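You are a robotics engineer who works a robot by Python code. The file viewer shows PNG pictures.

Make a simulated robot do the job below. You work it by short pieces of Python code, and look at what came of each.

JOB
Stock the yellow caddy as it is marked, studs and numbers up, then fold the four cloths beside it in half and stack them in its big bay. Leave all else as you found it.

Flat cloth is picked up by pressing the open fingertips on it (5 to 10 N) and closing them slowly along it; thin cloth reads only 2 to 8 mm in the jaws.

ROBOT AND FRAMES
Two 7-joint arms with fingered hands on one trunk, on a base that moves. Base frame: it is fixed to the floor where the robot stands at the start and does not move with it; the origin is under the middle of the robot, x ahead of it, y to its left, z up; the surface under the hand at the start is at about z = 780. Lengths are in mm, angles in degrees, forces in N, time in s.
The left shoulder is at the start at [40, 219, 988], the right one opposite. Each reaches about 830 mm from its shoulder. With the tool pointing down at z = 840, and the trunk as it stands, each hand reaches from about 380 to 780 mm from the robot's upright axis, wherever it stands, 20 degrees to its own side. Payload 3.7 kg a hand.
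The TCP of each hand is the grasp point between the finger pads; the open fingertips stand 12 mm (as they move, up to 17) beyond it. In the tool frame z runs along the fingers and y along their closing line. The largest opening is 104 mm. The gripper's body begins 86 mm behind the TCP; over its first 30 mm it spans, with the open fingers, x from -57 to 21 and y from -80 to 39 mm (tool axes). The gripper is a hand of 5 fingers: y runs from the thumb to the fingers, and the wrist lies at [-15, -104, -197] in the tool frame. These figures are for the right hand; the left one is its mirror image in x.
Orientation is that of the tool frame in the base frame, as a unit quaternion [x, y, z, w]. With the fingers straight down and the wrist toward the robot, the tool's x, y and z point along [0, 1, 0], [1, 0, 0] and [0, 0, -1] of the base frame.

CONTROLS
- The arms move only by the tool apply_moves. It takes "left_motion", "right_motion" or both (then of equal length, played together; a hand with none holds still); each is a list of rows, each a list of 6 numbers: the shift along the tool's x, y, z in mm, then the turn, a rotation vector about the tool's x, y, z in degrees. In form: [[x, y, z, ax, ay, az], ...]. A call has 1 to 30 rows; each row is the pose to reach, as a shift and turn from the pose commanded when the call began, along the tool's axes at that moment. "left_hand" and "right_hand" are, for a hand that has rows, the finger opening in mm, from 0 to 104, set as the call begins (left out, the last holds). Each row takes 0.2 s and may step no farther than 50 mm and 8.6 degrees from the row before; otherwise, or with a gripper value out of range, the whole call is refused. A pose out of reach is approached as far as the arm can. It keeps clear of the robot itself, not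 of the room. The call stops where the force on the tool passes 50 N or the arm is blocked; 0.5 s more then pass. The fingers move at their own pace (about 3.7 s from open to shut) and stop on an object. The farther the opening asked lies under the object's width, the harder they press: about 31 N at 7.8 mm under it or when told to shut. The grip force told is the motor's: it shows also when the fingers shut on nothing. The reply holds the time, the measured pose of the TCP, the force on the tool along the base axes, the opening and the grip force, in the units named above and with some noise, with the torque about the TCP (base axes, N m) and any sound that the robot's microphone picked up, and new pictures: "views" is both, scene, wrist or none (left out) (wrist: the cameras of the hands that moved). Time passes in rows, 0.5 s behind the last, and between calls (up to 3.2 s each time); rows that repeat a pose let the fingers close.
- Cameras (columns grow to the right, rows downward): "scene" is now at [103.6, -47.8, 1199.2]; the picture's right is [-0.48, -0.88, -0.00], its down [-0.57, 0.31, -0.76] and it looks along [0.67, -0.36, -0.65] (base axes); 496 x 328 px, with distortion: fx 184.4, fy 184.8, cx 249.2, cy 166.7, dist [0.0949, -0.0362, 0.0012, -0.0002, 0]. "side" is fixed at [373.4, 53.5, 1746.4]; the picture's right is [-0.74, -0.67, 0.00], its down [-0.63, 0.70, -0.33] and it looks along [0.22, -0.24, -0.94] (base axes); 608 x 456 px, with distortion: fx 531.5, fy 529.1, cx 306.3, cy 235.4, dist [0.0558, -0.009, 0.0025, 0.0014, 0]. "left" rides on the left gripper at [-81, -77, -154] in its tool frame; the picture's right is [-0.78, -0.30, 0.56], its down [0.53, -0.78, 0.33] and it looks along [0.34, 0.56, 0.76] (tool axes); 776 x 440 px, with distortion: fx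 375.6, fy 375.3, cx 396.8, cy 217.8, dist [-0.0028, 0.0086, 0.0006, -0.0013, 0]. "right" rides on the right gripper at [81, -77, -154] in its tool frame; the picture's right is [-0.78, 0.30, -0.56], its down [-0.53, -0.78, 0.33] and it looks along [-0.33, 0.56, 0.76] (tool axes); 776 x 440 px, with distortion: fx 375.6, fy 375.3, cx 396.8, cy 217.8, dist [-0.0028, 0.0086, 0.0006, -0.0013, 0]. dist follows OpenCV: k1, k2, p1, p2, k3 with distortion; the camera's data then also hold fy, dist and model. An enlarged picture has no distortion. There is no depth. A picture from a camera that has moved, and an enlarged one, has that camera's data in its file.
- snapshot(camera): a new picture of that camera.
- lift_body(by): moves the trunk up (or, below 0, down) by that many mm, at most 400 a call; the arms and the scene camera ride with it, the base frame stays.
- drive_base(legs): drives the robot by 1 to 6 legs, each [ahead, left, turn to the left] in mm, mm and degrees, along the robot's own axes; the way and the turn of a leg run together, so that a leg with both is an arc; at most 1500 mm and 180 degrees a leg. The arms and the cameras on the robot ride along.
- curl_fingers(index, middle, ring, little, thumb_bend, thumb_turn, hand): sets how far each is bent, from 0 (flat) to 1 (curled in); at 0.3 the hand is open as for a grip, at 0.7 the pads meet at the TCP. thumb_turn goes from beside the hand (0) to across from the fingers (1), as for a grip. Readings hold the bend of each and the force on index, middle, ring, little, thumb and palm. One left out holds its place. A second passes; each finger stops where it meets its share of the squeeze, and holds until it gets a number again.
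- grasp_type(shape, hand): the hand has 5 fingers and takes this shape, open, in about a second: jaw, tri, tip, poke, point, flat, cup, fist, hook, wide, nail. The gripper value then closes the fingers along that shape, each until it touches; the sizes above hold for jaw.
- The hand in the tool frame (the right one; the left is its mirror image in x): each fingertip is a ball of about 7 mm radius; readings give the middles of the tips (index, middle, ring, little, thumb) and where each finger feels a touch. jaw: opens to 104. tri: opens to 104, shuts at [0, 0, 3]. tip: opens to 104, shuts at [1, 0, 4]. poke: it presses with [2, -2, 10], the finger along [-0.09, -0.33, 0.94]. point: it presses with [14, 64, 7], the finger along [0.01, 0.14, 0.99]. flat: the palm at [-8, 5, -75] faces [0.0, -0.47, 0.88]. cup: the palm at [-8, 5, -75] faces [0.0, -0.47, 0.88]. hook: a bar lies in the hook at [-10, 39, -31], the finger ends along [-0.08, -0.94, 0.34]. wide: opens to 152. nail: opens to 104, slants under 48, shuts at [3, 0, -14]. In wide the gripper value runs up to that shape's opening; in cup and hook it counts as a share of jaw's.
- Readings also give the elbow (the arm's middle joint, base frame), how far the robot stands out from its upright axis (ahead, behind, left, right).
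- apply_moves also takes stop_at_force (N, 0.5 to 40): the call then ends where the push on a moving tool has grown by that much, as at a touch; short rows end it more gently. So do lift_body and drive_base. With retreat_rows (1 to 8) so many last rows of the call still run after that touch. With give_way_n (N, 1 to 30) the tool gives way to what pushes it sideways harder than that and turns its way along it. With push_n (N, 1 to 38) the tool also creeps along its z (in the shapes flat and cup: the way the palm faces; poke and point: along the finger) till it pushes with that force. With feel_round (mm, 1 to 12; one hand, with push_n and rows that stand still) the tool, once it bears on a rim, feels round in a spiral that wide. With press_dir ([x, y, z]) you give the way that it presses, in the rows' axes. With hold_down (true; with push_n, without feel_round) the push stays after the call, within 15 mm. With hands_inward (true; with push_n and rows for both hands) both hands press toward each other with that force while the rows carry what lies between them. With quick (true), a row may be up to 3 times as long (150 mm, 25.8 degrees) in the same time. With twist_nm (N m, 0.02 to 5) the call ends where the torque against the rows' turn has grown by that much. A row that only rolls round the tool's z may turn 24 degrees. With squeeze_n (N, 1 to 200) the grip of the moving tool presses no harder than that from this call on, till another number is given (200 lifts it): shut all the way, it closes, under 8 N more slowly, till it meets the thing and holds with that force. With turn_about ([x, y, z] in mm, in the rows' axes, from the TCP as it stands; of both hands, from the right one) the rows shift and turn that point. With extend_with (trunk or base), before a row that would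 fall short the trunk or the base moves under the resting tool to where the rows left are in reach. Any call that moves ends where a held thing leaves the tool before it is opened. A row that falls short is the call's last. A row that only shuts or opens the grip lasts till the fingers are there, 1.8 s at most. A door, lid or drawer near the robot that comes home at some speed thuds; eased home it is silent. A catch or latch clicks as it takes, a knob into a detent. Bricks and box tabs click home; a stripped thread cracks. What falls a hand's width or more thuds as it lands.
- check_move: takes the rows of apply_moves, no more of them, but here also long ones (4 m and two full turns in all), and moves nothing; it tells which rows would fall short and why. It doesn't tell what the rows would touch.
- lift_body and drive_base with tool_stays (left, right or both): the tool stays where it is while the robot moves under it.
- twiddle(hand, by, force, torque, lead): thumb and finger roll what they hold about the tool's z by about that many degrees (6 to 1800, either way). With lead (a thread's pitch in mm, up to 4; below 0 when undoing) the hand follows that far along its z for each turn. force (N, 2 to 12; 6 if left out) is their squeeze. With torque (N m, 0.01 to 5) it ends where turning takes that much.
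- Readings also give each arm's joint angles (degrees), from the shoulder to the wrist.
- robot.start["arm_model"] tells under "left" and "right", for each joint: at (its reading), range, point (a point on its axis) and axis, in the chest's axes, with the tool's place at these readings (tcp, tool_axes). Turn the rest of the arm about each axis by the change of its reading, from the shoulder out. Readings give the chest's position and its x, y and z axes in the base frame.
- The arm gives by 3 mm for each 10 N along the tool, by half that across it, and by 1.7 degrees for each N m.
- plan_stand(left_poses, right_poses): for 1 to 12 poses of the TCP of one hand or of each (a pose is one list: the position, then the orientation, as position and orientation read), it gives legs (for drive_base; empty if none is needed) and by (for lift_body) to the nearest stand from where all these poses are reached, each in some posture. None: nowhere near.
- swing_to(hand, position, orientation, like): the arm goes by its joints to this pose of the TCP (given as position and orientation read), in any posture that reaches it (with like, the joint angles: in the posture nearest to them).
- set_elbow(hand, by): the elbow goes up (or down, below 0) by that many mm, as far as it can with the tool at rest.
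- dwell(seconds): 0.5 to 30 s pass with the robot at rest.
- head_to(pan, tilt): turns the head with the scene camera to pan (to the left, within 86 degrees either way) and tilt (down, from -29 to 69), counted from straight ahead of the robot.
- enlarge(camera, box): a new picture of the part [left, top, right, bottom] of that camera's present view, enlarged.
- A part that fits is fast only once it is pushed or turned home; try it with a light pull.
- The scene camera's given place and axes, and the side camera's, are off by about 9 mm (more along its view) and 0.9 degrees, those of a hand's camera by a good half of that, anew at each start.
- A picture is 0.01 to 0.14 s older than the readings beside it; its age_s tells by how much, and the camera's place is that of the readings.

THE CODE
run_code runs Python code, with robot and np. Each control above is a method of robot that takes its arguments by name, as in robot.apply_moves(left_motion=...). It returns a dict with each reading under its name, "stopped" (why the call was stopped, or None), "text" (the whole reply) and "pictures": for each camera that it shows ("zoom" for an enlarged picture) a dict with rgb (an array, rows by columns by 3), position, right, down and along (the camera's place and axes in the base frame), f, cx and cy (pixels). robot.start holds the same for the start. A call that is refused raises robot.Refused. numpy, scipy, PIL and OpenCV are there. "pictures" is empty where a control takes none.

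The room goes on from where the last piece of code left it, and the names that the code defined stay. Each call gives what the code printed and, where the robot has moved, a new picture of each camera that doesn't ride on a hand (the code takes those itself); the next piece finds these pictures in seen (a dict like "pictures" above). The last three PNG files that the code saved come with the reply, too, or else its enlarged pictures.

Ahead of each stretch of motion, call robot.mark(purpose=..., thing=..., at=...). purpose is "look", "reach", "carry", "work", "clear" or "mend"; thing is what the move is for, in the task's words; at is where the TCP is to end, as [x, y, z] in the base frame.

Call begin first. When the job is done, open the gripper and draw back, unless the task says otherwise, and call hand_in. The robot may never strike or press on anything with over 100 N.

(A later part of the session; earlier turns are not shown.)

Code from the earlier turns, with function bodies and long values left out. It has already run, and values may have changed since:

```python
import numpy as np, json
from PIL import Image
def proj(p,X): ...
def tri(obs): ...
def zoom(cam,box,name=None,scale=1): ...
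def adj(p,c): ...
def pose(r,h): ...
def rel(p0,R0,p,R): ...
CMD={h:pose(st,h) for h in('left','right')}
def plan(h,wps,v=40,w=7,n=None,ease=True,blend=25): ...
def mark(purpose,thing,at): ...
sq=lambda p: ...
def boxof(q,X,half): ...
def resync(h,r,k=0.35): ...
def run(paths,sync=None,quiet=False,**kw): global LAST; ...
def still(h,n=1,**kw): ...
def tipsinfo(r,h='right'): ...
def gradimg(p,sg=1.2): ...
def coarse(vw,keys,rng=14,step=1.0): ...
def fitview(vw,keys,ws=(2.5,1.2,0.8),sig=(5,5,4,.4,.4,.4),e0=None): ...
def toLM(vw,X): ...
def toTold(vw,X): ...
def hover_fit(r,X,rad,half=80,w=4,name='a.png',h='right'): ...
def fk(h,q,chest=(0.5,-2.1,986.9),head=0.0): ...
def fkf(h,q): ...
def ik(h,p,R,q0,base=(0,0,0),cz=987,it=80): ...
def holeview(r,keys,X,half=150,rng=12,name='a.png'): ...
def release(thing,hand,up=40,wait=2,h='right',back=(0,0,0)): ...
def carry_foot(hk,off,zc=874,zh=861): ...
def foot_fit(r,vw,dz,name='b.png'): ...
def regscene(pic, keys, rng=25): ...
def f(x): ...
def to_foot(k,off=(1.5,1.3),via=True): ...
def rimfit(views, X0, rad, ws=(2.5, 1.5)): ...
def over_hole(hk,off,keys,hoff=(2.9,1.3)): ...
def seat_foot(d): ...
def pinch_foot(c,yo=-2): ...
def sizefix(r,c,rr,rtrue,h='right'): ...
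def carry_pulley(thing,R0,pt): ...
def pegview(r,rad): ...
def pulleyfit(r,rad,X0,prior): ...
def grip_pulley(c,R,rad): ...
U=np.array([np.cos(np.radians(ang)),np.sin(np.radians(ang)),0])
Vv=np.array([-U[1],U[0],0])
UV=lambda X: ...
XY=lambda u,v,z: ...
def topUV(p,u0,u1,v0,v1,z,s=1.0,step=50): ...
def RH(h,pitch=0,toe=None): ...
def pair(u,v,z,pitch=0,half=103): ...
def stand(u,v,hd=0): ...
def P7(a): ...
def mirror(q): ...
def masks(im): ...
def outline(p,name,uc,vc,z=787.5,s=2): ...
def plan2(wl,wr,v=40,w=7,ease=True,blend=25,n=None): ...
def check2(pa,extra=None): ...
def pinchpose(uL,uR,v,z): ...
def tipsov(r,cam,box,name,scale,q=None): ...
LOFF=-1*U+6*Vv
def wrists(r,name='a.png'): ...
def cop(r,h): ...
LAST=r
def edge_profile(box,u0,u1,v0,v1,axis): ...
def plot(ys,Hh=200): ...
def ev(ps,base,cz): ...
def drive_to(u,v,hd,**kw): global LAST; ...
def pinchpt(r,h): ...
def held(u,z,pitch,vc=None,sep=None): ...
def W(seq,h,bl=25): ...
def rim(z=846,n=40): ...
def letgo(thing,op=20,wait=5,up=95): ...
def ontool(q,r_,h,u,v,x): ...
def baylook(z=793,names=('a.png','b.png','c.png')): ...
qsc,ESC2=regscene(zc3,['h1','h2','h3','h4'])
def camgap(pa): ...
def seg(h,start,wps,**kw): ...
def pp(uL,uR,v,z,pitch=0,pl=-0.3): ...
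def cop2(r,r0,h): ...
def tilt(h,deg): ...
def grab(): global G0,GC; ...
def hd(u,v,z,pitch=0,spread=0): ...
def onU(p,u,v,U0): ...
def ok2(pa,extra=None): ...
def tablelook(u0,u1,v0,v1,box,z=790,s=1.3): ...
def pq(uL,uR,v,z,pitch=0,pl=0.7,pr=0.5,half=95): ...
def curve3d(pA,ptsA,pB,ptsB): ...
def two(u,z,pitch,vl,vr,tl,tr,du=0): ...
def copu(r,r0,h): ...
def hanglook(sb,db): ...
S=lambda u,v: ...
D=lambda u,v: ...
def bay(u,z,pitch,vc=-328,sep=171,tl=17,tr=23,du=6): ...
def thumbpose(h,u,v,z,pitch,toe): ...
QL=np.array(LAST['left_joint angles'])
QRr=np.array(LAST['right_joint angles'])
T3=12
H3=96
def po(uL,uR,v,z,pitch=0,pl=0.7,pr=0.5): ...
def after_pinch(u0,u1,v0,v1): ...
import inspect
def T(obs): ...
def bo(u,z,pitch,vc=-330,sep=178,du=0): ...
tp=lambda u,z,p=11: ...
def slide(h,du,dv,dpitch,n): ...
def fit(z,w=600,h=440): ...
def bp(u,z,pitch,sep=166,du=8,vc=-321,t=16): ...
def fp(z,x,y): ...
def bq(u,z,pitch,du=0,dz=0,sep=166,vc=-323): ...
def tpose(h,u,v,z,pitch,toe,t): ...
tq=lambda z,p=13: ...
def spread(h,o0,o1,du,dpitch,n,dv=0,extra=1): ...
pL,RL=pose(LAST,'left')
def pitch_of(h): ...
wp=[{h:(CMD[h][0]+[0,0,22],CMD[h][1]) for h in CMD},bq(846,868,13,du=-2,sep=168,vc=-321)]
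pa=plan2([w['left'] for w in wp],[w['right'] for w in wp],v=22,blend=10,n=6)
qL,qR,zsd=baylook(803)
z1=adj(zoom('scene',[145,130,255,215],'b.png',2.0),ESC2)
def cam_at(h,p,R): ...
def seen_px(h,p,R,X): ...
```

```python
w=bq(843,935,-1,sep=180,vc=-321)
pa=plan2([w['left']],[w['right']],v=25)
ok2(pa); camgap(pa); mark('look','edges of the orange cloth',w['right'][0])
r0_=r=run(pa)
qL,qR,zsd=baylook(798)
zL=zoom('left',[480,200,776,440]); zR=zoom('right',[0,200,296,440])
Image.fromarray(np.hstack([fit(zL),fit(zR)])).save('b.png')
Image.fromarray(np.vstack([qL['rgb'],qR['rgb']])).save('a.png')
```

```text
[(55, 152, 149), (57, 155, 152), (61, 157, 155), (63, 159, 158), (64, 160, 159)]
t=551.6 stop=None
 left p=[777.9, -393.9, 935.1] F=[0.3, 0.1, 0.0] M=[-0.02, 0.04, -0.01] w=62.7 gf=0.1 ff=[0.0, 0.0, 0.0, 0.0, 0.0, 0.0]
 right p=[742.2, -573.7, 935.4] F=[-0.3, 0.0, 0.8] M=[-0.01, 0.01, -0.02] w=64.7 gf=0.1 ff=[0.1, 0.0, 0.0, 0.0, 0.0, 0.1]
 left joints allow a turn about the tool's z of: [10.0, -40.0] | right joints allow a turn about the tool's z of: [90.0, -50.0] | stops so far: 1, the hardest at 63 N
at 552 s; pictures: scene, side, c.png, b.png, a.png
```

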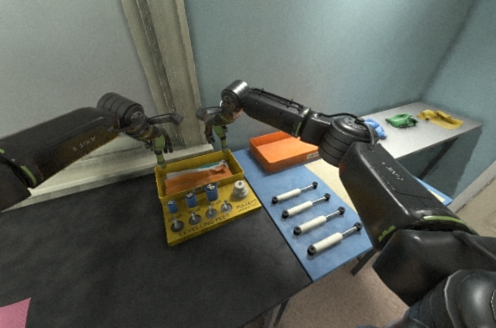

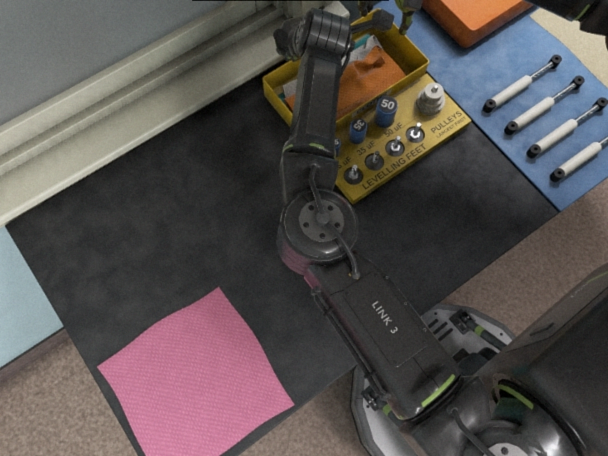

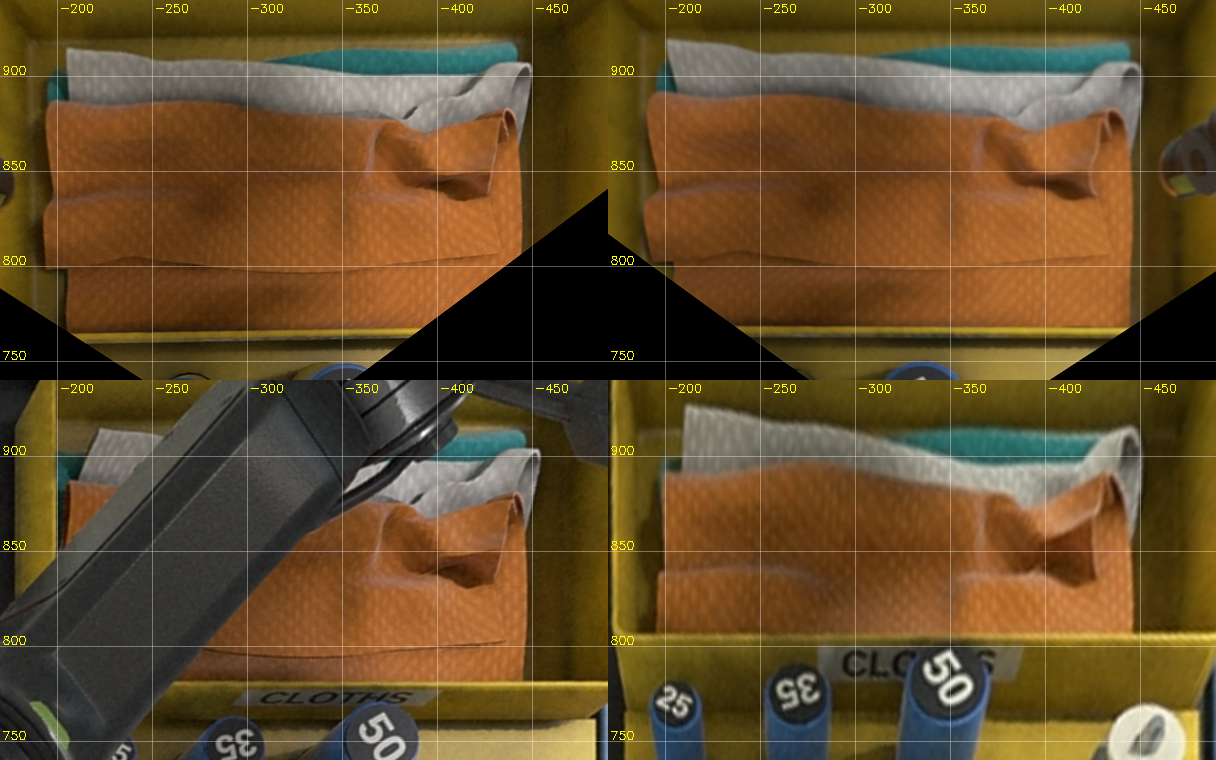

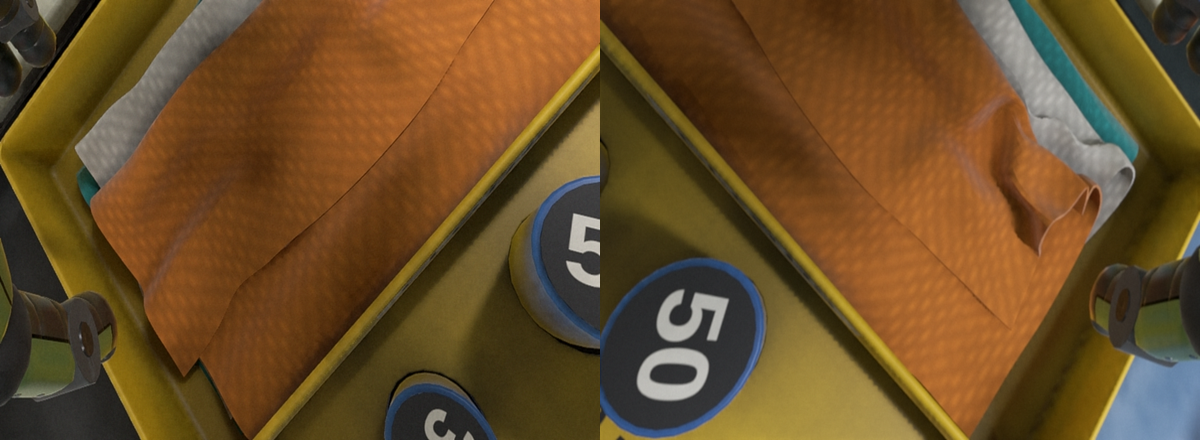

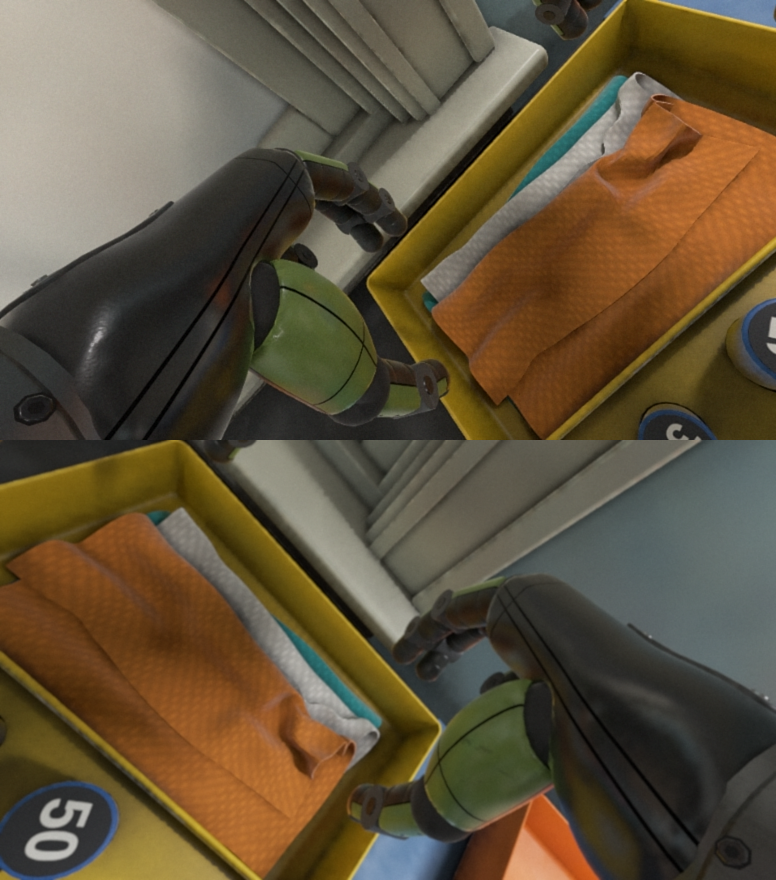

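```python
ts=lambda uL,uR,zL,zR,p=13:{'left':thumbpose('left',uL,-236,zL,p,19),'right':thumbpose('right',uR,-408,zR,p,19)}
wp=[ts(818,818,850,850,11),ts(815,816,820,822)]
pa=plan2([w['left'] for w in wp],[w['right'] for w in wp],v=30,blend=10)
ok2(pa,ts(789,790,800,802)); camgap(pa)
mark('reach','top half of the orange cloth',wp[-1]['right'][0])
r0_=r=run(pa)
w=ts(815,816,801.5,803.2)
pa={h:plan(h,[w[h]],n=4,ease=False) for h in w}
r=run(pa,stop_at_force=2)
for h in CMD: cop2(r,r0_,h)
w=ts(802,803,801,802.7)
pa={h:plan(h,[w[h]],n=4,ease=False) for h in w}
mark('work','draw the orange top half onto the lower edge',ts(789,790,800,802)['right'][0])
r=run(pa,stop_at_force=3)
for h in CMD: cop2(r,r0_,h)
qL,qR,zsd=baylook(800)
z1=adj(zoom('scene',[145,130,255,215],'b.png',2.0),ESC2)
Image.fromarray(np.vstack([qL['rgb'],qR['rgb']])).save('a.png')
```

```text
[(60, 156, 155), (54, 150, 149), (46, 143, 141), (40, 137, 136), (39, 137, 135), (39, 137, 135)]
t=553.2 stop=None
 left p=[782.4, -413.8, 829.8] F=[0.1, 0.0, -0.4] M=[-0.02, 0.0, 0.0] w=62.7 gf=0.0 ff=[0.0, 0.1, 0.0, 0.0, 0.0, 0.1]
 right p=[754.0, -560.9, 832.1] F=[-1.0, 0.2, 0.9] M=[-0.04, -0.02, -0.05] w=64.7 gf=0.1 ff=[0.0, 0.0, 0.0, 0.0, 0.1, 0.0]
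 left joints allow a turn about the tool's z of: [10.0, -50.0] | right joints allow a turn about the tool's z of: [110.0, -60.0] | stops so far: 1, the hardest at 63 N
t=554.5 stop=None
 left p=[783.2, -413.7, 812.4] F=[0.2, 0.0, -0.2] M=[-0.01, 0.01, 0.0] w=62.7 gf=0.1 ff=[0.1, 0.1, 0.0, 0.1, 0.1, 0.0]
 right p=[754.6, -558.9, 815.1] F=[-0.4, 0.0, 0.9] M=[-0.02, 0.01, -0.01] w=64.7 gf=0.1 ff=[0.1, 0.0, 0.0, 0.0, 0.0, 0.1]
 left joints allow a turn about the tool's z of: [10.0, -50.0] | right joints allow a turn about the tool's z of: [110.0, -10.0] | stops so far: 1, the hardest at 63 N
left F [0.1 0.  0.2] cop u,v [-65.  38.] tips [[886.5, -264.8, 816.3], [892.9, -248.2, 817.8], [814.4, -230.2, 800.4]]
right F [ 0.6 -0.1  0. ] cop u,v [-inf  inf] tips [[888.9, -370.2, 818.4], [894.3, -386.8, 819.8], [816.7, -405.2, 803.8]]
t=555.7 stop=None
 left p=[770.1, -410.3, 811.6] F=[0.2, 0.0, -0.1] M=[-0.03, -0.02, 0.0] w=62.7 gf=0.0 ff=[0.1, 0.0, 0.1, 0.0, 0.1, 0.0]
 right p=[741.7, -557.7, 814.5] F=[0.1, -0.2, 1.0] M=[0.03, 0.07, 0.02] w=64.4 gf=0.1 ff=[0.0, 0.1, 0.0, 0.0, 0.1, 0.1]
 left joints allow a turn about the tool's z of: [10.0, -60.0] | right joints allow a turn about the tool's z of: [110.0, -10.0] | stops so far: 1, the hardest at 63 N
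left F [0.1 0.  0.3] cop u,v [ 69. -20.] tips [[873.0, -264.3, 815.5], [879.3, -247.7, 817.0], [800.9, -229.5, 799.6]]
right F [ 1.2 -0.2  0.1] cop u,v [-1152.   518.] tips [[875.9, -371.6, 817.8], [881.4, -388.1, 819.2], [803.9, -406.8, 803.2]]
at 556 s; pictures: scene, side, c.png, b.png, a.png
```

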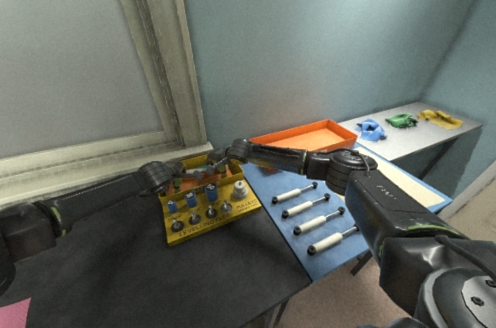

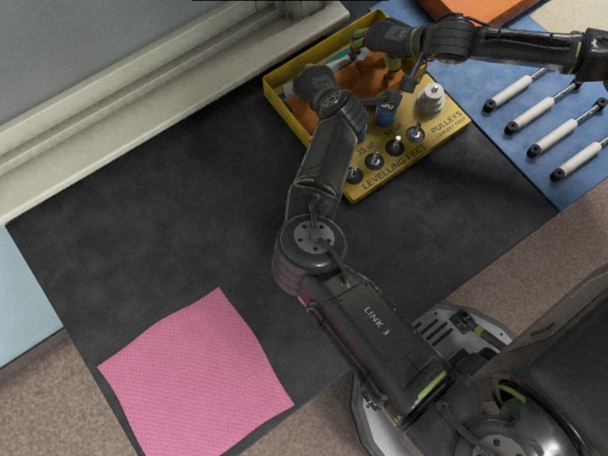

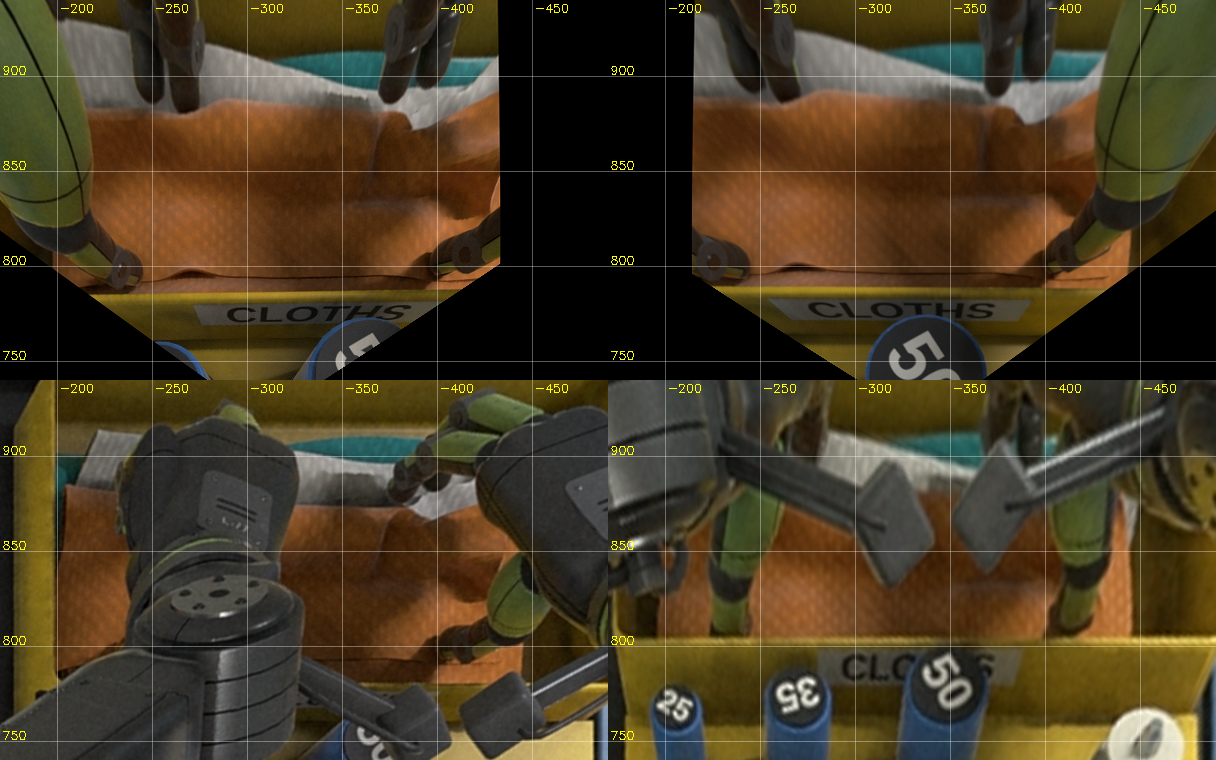

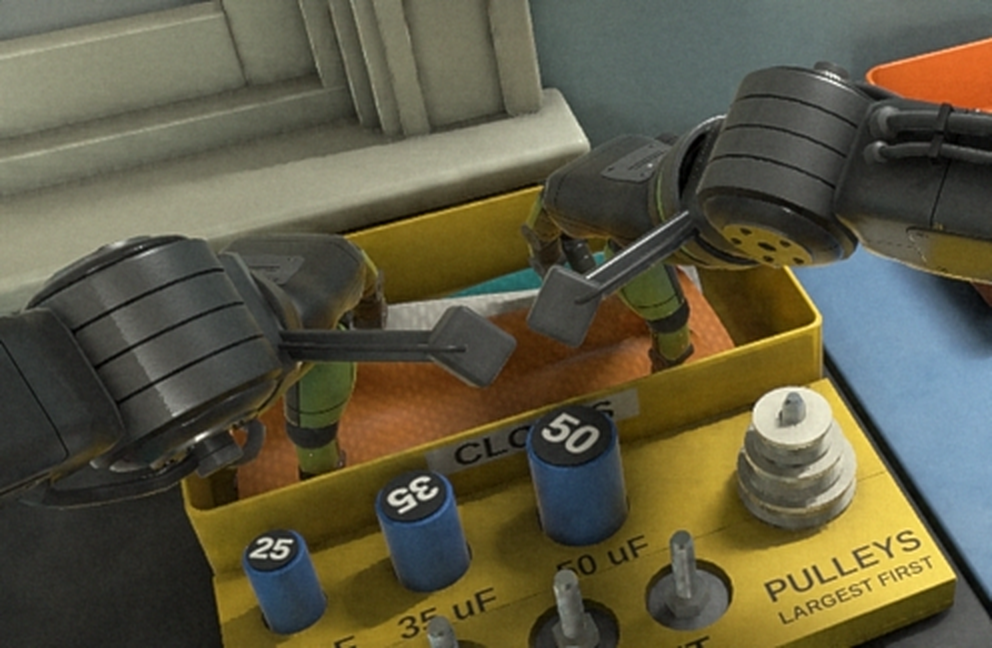

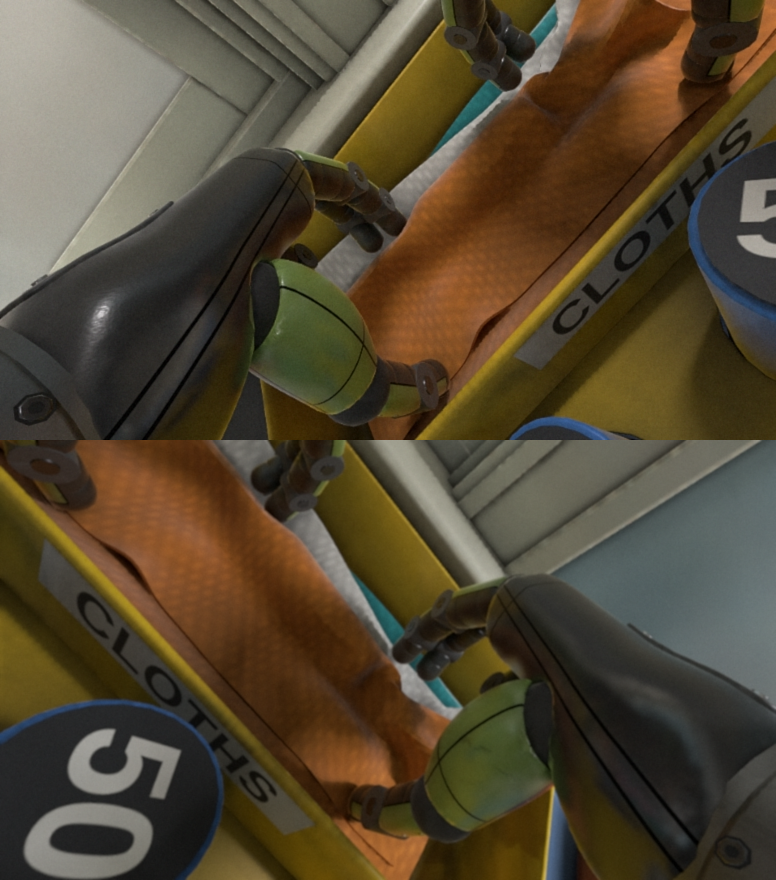

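```python
w={'left':thumbpose('left',790,-234.5,800.6,11.5,19),'right':thumbpose('right',790,-409.5,802.2,11.5,19)}
pa={h:plan(h,[w[h]],n=4,ease=False) for h in w}
camgap(pa); r=run(pa,stop_at_force=3)
for h in CMD: cop2(r,r0_,h)
wp=[{h:(CMD[h][0]+[0,0,25]+2*U,CMD[h][1]) for h in CMD},bq(838,880,6,sep=172,vc=-321),bq(843,935,-1,sep=180,vc=-321)]
pa=plan2([w['left'] for w in wp],[w['right'] for w in wp],v=30,blend=12)
ok2(pa); camgap(pa); mark('clear','orange cloth',wp[-1]['right'][0])
r0_=r=run(pa)
qL,qR,zsd=baylook(798)
zL=zoom('left',[440,200,776,440]); zR=zoom('right',[60,200,400,440])
Image.fromarray(np.hstack([fit(zL),fit(zR)])).save('b.png')
Image.fromarray(np.vstack([qL['rgb'],qR['rgb']])).save('a.png')
```

```text
[(41, 138, 136), (41, 139, 137), (42, 139, 137), (42, 139, 138)]
t=557.0 stop=None
 left p=[758.8, -407.5, 810.2] F=[0.7, -0.4, 0.8] M=[0.03, 0.07, -0.01] w=67.7 gf=0.1 ff=[0.1, 0.0, 0.1, 0.0, 0.0, 0.0]
 right p=[728.4, -555.9, 812.6] F=[0.1, 0.4, 0.8] M=[-0.06, 0.08, -0.04] w=64.7 gf=0.0 ff=[0.1, 0.0, 0.1, 0.0, 0.1, 0.0]
 left joints allow a turn about the tool's z of: [20.0, -60.0] | right joints allow a turn about the tool's z of: [120.0, -20.0] | stops so far: 1, the hardest at 63 N
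left F [ 0.7 -0.3  1.2] cop u,v [-72.  31.] tips [[861.2, -264.1, 813.3], [867.8, -247.6, 814.7], [789.3, -227.9, 798.4]]
right F [ 1.   0.4 -0.1] cop u,v [1051.  448.] tips [[862.6, -372.6, 815.2], [868.1, -389.1, 816.4], [790.3, -407.8, 802.0]]
[(42, 139, 138), (44, 141, 140), (50, 147, 146), (57, 154, 152), (61, 157, 155), (63, 159, 158), (64, 160, 159)]
t=559.5 stop=None
 left p=[777.3, -393.4, 934.5] F=[0.3, 0.1, 0.0] M=[-0.01, 0.04, -0.01] w=64.4 gf=0.0 ff=[0.0, 0.0, 0.0, 0.0, 0.0, 0.0]
 right p=[741.6, -575.2, 934.5] F=[-0.3, 0.2, 0.8] M=[-0.03, 0.0, -0.02] w=64.7 gf=0.0 ff=[0.0, 0.0, 0.0, 0.0, 0.0, 0.0]
 left joints allow a turn about the tool's z of: [10.0, -40.0] | right joints allow a turn about the tool's z of: [90.0, -50.0] | stops so far: 1, the hardest at 63 N
at 560 s; pictures: scene, side, c.png, b.png, a.png
```

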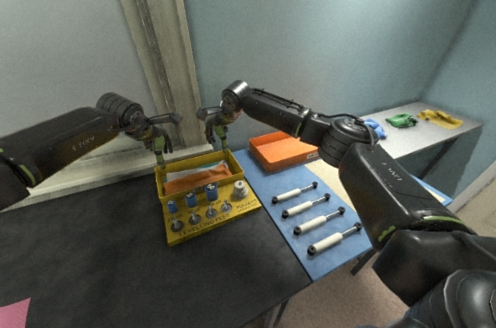

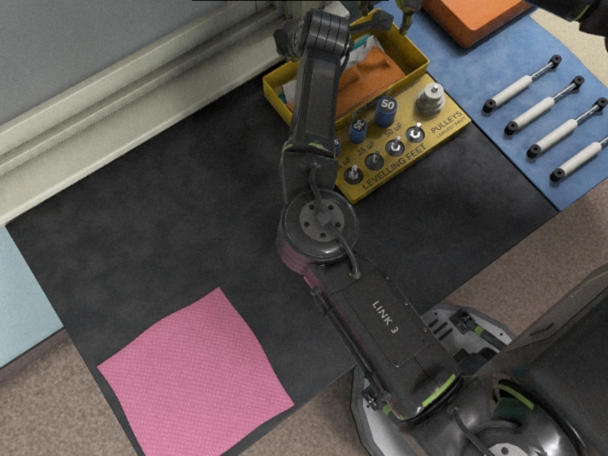

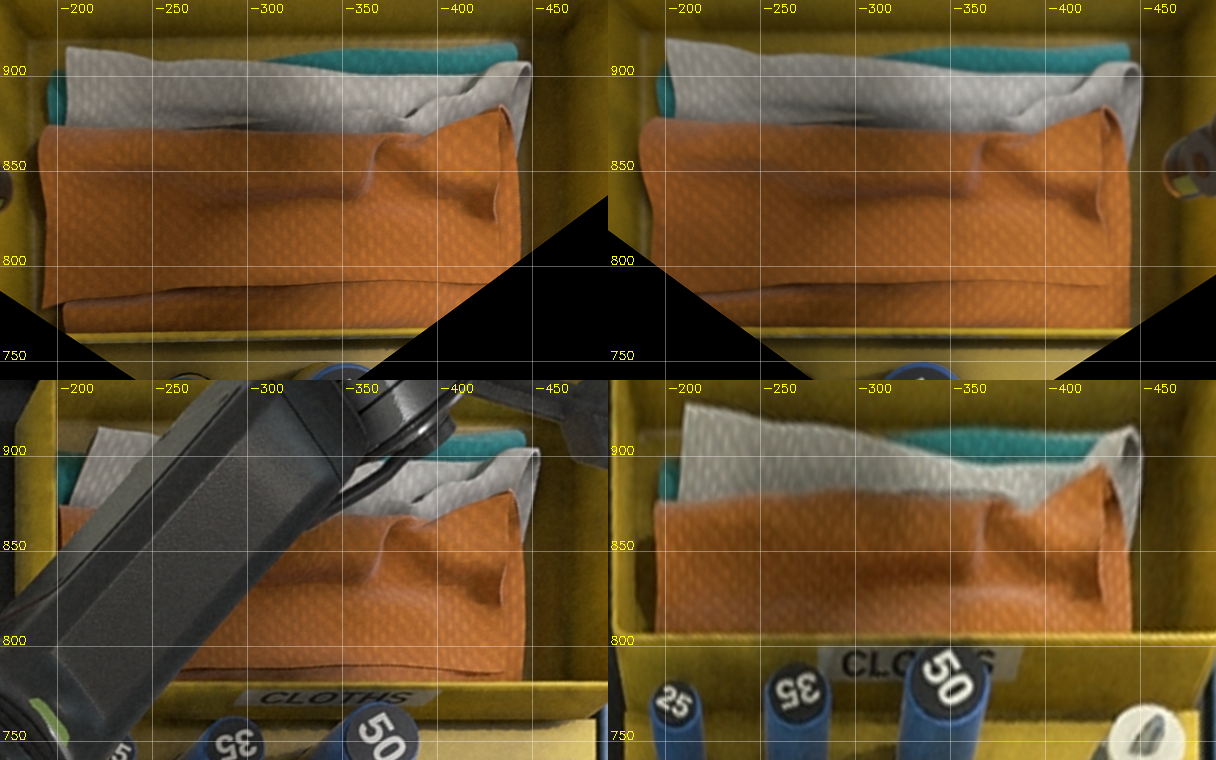

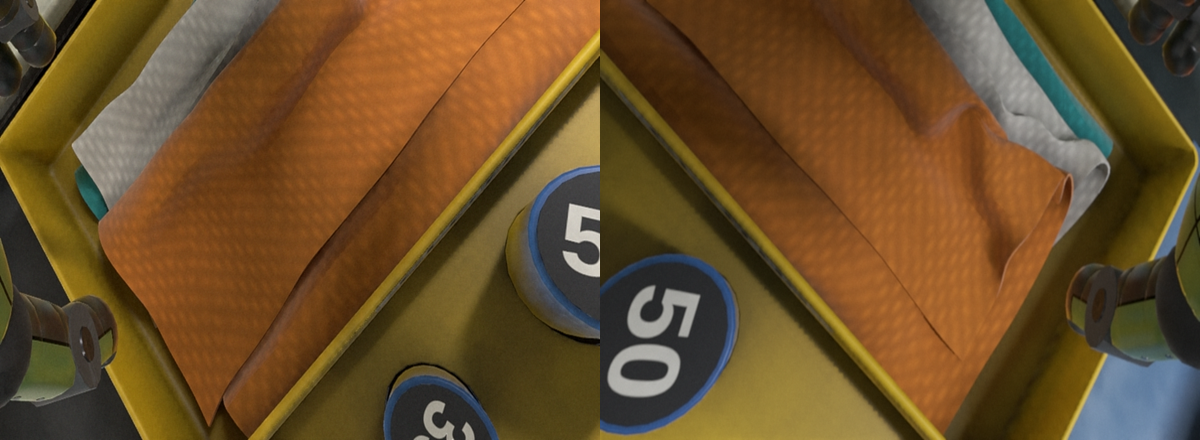

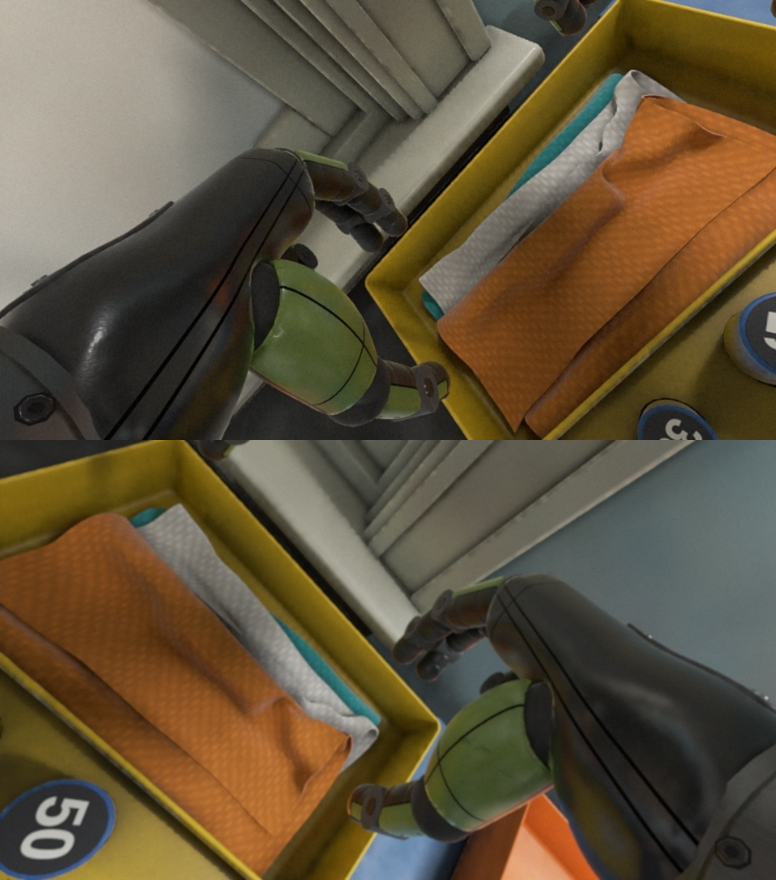

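```python
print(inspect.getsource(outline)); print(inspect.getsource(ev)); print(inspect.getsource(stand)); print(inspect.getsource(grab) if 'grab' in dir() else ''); print(H3,T3,LOFF,UV(LOFF))
zs=sq(zoom('side',[70,260,320,456]))
Image.fromarray(topUV(zs,350,690,90,400,787.5,2.6)).save('a.png')
```

```text
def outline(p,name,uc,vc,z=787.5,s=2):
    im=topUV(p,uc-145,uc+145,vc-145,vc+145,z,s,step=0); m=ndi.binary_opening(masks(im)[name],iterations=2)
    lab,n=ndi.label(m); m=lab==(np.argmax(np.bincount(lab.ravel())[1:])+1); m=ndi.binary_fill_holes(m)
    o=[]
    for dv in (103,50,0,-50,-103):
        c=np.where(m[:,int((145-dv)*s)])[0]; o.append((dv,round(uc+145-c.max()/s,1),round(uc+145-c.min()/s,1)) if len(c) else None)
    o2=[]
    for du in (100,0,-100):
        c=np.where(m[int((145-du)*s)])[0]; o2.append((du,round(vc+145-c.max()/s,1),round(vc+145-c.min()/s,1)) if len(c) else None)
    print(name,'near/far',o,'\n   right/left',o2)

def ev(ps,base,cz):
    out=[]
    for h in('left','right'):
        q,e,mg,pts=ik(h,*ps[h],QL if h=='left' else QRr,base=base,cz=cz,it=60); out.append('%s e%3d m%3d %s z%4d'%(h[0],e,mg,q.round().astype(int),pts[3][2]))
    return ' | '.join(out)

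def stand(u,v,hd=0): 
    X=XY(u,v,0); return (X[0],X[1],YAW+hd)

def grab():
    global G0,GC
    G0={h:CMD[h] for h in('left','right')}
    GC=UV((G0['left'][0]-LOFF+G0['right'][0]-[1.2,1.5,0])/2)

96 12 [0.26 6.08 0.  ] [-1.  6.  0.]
at 560 s; pictures: a.png
```

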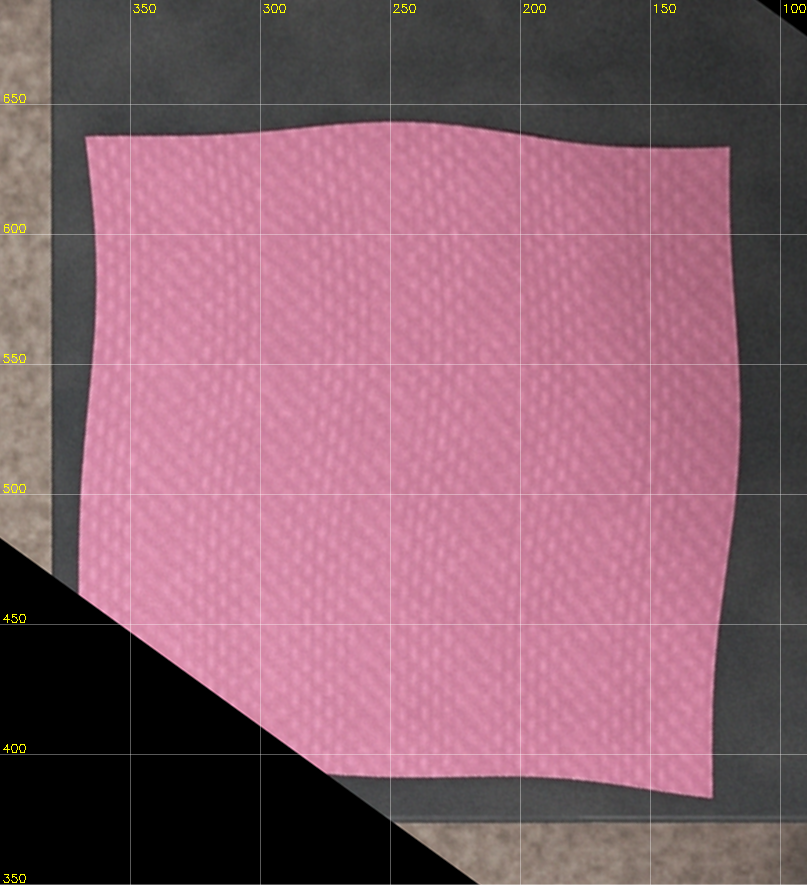

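```python
vP=242
for b in[(60,150,3),(40,150,3),(20,160,3),(0,170,3),(20,200,3),(-30,200,3)]:
    print(b)
    for nm,ps in[('pinch',po(528,522.5,vP,795,pl=0,pr=0.4)),('lift',po(560,560,vP,1004,6,pl=0,pr=0.4))]:
        print('  ',nm,ev(ps,stand(*b),1117))
print(QL,QRr)
```

```text
(60, 150, 3)
   pinch l e  0 m 24 [  77   52  -99  115 -140   56 -115] z1066 | r e  0 m 33 [ 71  27 -93 111  33 -77  82] z1024
   lift l e  0 m 28 [ 106   53  -95  116 -113   66 -126] z1170 | r e  0 m 33 [104  28 -92 111  60 -80  77] z1185
(40, 150, 3)
   pinch l e  0 m 26 [  78   50  -99  110 -137   54 -117] z1069 | r e  0 m 37 [ 71  27 -92 107  34 -75  79] z1024
   lift l e  0 m 33 [ 105   50  -95  111 -112   64 -128] z1171 | r e  0 m 36 [102  27 -91 106  60 -79  74] z1178
(20, 160, 3)
   pinch l e  0 m 28 [  80   46 -100  106 -135   53 -118] z1070 | r e  0 m 40 [ 71  28 -91 104  36 -72  75] z1025
   lift l e  0 m 37 [ 105   47  -96  106 -112   63 -129] z1174 | r e  0 m 37 [100  28 -90 103  60 -77  70] z1170
(0, 170, 3)
   pinch l e  0 m 30 [  81   43 -101  101 -133   52 -119] z1072 | r e  0 m 43 [ 71  29 -90 100  37 -69  72] z1027
   lift l e  0 m 41 [ 104   43  -96  101 -111   62 -130] z1176 | r e  0 m 39 [ 99  29 -89  99  59 -76  65] z1163
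(20, 200, 3)
   pinch l e  0 m 26 [  80   40 -101  105 -137   56 -113] z1070 | r e  0 m 36 [ 70  35 -90 107  36 -70  72] z1027
   lift l e  0 m 38 [ 105   41  -96  106 -113   65 -123] z1180 | r e  0 m 37 [ 99  35 -88 107  60 -76  66] z1163
(-30, 200, 3)
   pinch l e  0 m 33 [  82   35 -102   93 -131   51 -120] z1074 | r e  0 m 48 [ 72  32 -88  96  40 -65  65] z1030
   lift l e  0 m 41 [ 104   36  -97   93 -111   61 -131] z1179 | r e  0 m 42 [ 97  31 -87  94  60 -73  58] z1153
[  79.9    1.4 -100.5   43.4 -114.4   34.2 -149.6] [ 85.6  49.1 -83.   84.5  70.2 -51.7  19.3]
at 560 s; pictures: none, as the robot has not moved
```

```python
tgt=po(528,522.5,vP,835,pl=-0.3,pr=0.4)
mark('reach','pink cloth',po(528,522.5,vP,795)['right'][0])
r=drive_to(45,150,3)
assert not r['stopped']
mid=po(575,570,vP-40,885,2,pl=0,pr=0.4)
pa=plan2([mid['left'],tgt['left']],[mid['right'],tgt['right']],v=40,blend=40)
ok2(pa,po(528,522.5,vP,792,pl=-0.3,pr=0.4)); camgap({h:pa[h][::2] for h in pa})
r0_=r=run(pa,left_hand=66,right_hand=66)
qL,qR,zsd=tablelook(370,670,100,390,[70,260,320,456],z=787.5,s=1.4)
```

```text
t=562.1 stop=None
 left p=[734.4, -1.4, 933.6] F=[0.1, 0.0, -0.3] M=[-0.03, 0.01, 0.0] w=64.4 gf=0.1 ff=[0.0, 0.0, 0.0, 0.1, 0.0, 0.0]
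 right p=[700.7, -183.3, 933.3] F=[-0.1, 0.4, 0.6] M=[-0.07, 0.03, -0.04] w=64.7 gf=0.1 ff=[0.0, 0.0, 0.0, 0.0, 0.0, 0.0]
 stops so far: 1, the hardest at 63 N
base [ 41.09 144.76] 3.3776008033690488 [75.6, 132.6, 1116.1] [750.0, 370.0, 270.0, 460.0]
[(65, 161, 160), (64, 160, 160), (63, 159, 161), (62, 158, 161), (63, 158, 162)]
t=565.2 stop=None
 left p=[587.4, 231.1, 834.9] F=[0.4, -0.1, -0.1] M=[0.01, 0.05, 0.0] w=64.4 gf=0.0 ff=[0.1, 0.0, 0.0, 0.0, 0.0, 0.0]
 right p=[542.5, 38.5, 835.6] F=[-0.4, 0.5, 0.3] M=[-0.06, -0.04, -0.05] w=64.7 gf=0.0 ff=[0.1, 0.0, 0.1, 0.0, 0.1, 0.0]
 left joints allow a turn about the tool's z of: [30.0, -320.0] | right joints allow a turn about the tool's z of: [110.0, -210.0] | stops so far: 1, the hardest at 63 N
at 565 s; pictures: scene, side, a.png, b.png, c.png
```

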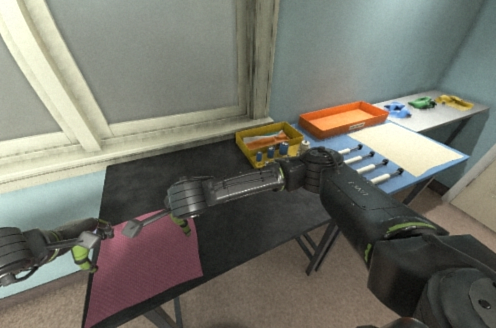

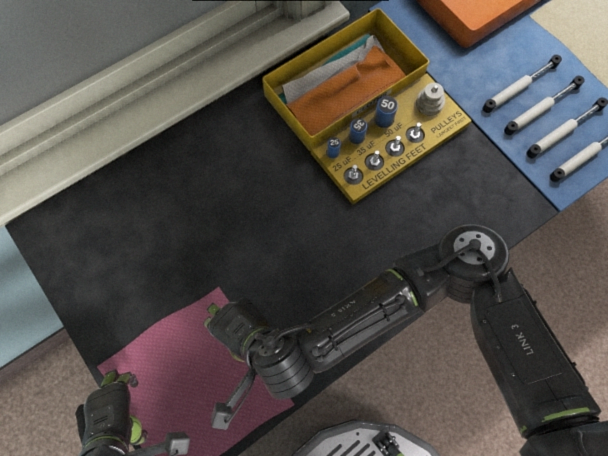

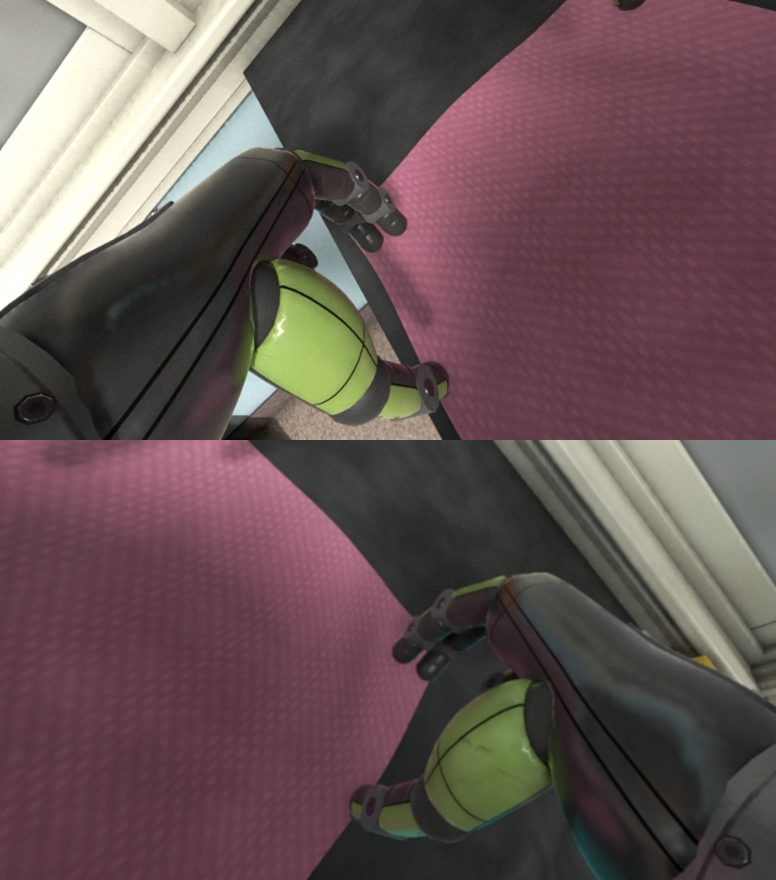

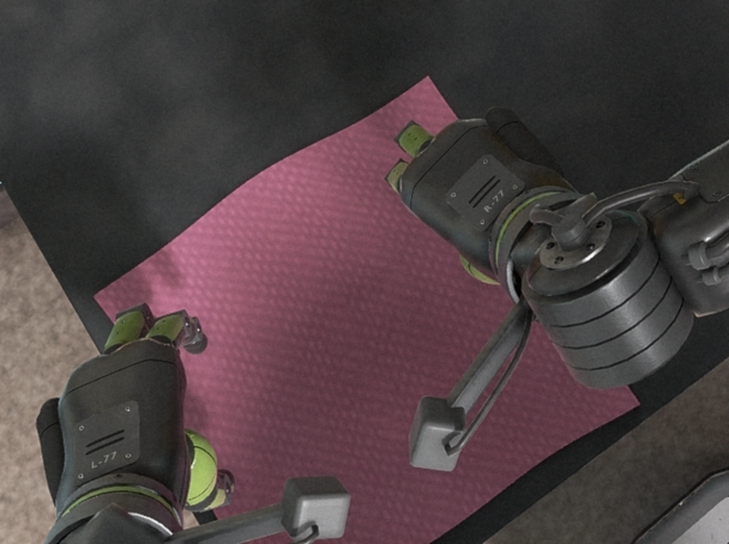

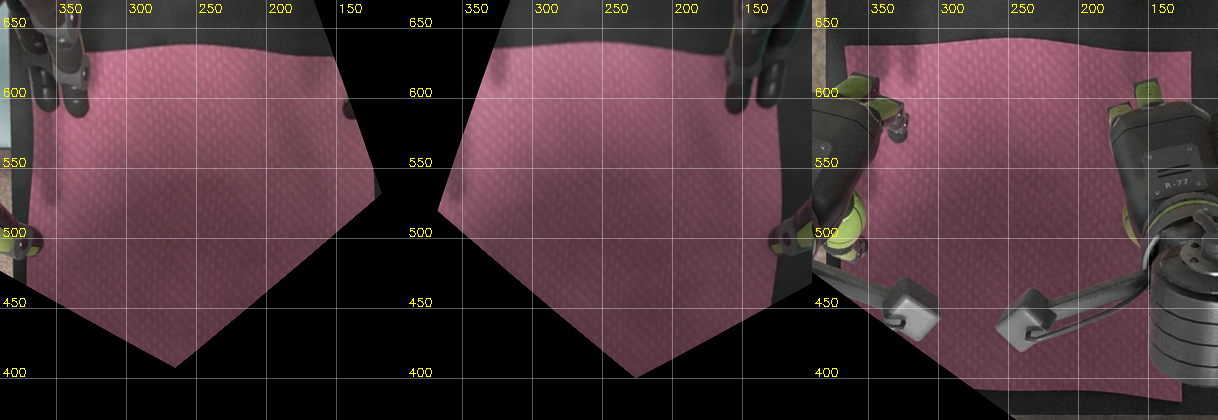

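```python
vP=244.5
w=po(525,519.5,vP,797,pl=-0.3,pr=0.4)
pa={h:plan(h,[w[h]],n=5) for h in w}
mark('reach','pink cloth',w['right'][0])
r0_=r=run(pa,stop_at_force=6)
pa={h:[(CMD[h][0]-[0,0,min(2,i+1)],CMD[h][1]) for i in range(7)] for h in CMD}
r=run(pa,push_n=6.2)
for h in CMD: cop2(r,r0_,h)
```

```text
t=567.2 stop=None
 left p=[583.4, 230.7, 796.6] F=[0.4, 0.1, 0.1] M=[-0.02, 0.06, -0.01] w=64.4 gf=0.1 ff=[0.0, 0.0, 0.1, 0.1, 0.0, 0.0]
 right p=[540.2, 40.4, 797.3] F=[-0.6, 0.1, 0.5] M=[-0.01, -0.05, -0.02] w=64.7 gf=0.0 ff=[0.1, 0.0, 0.0, 0.1, 0.0, 0.0]
 left joints allow a turn about the tool's z of: [30.0, -320.0] | right joints allow a turn about the tool's z of: [120.0, -210.0] | stops so far: 1, the hardest at 63 N
t=568.9 stop=None
 left p=[584.2, 229.9, 793.8] F=[-0.8, 1.4, 6.3] M=[-0.03, -0.14, 0.02] w=67.0 gf=0.1 ff=[0.0, 0.1, 0.0, 0.0, 0.1, 0.1]
 right p=[541.1, 40.3, 794.6] F=[0.2, -1.3, 6.3] M=[-0.06, 0.01, -0.08] w=65.3 gf=0.1 ff=[0.0, 0.0, 0.1, 0.0, 0.1, 0.1]
 left joints allow a turn about the tool's z of: [30.0, -320.0] | right joints allow a turn about the tool's z of: [120.0, -210.0] | stops so far: 1, the hardest at 63 N
left F [-1.4  1.   6.2] cop u,v [34.  3.] tips [[561.5, 328.2, 789.9], [564.3, 345.3, 790.2], [484.2, 353.8, 791.0]]
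right F [ 1.1 -1.2  5.8] cop u,v [-10.  -8.] tips [[558.9, 167.6, 790.5], [562.4, 150.5, 790.6], [481.5, 142.2, 791.2]]
at 569 s; pictures: scene, side
```

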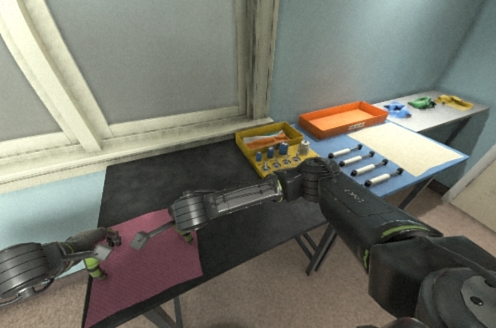

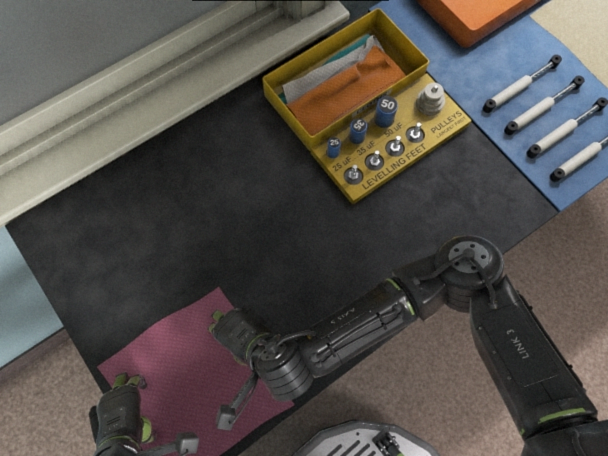

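```python
pa={'left':[tilt('left',0.8)]*4,'right':[tilt('right',-0.2)]*4}
r=run(pa,push_n=6.2)
for h in CMD: cop2(r,r0_,h)
```

```text
t=570.0 stop=None
 left p=[583.5, 230.1, 793.8] F=[-1.1, 1.2, 6.3] M=[0.02, -0.01, 0.03] w=65.3 gf=0.2 ff=[0.0, 0.1, 0.0, 0.0, 0.0, 0.0]
 right p=[540.9, 40.3, 794.5] F=[-0.6, -1.0, 6.3] M=[-0.07, -0.16, -0.11] w=65.7 gf=0.0 ff=[0.0, 0.1, 0.0, 0.1, 0.0, 0.0]
 left joints allow a turn about the tool's z of: [30.0, -320.0] | right joints allow a turn about the tool's z of: [120.0, -210.0] | stops so far: 1, the hardest at 63 N
left F [-1.7  0.8  6.2] cop u,v [13.  7.] tips [[560.8, 328.2, 790.3], [564.3, 345.5, 789.7], [484.7, 353.7, 790.5]]
right F [ 0.2 -1.1  5.8] cop u,v [20. -4.] tips [[558.6, 167.7, 790.0], [562.2, 150.6, 790.2], [481.3, 141.9, 791.4]]
at 570 s; pictures: scene, side
```

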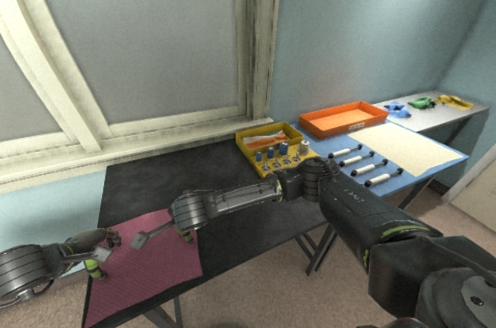

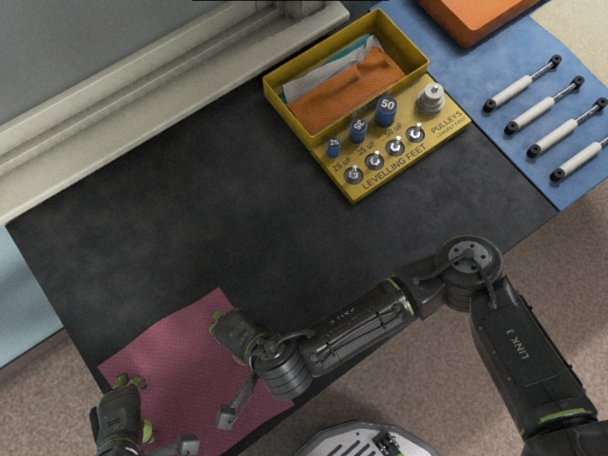

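```python
pa={'left':[tilt('left',0.2)]*13,'right':[tilt('right',0.3)]*13}
mark('reach','pink cloth',CMD['right'][0])
r=run(pa,left_hand=0,right_hand=0,squeeze_n=19,push_n=4.5)
print(r['left_fingertips'],r['right_fingertips'])
qL,qR,zsd=tablelook(370,670,100,390,[70,260,320,456],z=787.5,s=1.4)
```

```text
t=572.6 stop=stopped in row 11 (left hand): the held thing left the tool; the commanded pose is now the measured one
 left p=[583.7, 231.0, 793.4] F=[1.3, 0.9, 4.2] M=[-0.01, 0.05, -0.01] w=11.2 gf=0.1 ff=[0.0, 0.0, 0.0, 0.1, 0.0, 0.0]
 right p=[539.9, 39.4, 793.5] F=[0.5, -0.7, 2.7] M=[-0.07, -0.03, -0.06] w=12.2 gf=19.1 ff=[0.0, 0.0, 0.1, 0.1, 0.0, 0.0]
 left joints allow a turn about the tool's z of: [30.0, -320.0] | right joints allow a turn about the tool's z of: [120.0, -210.0] | stops so far: 1, the hardest at 63 N | stopped in row 11 (left hand): the held thing left the tool; the commanded pose is now the measured one
[[-8.3, 2.6, 3.7], [9.1, 17.1, 4.4], [24.4, -8.4, -54.8], [36.3, -7.4, -62.1], [-0.2, -13.6, 1.6]] [[8.4, 3.7, 2.8], [-9.9, 12.0, 0.1], [-25.1, -5.6, -62.7], [-35.2, -6.8, -67.9], [0.6, -2.1, -1.6]]
at 573 s; pictures: scene, side, a.png, b.png, c.png
```

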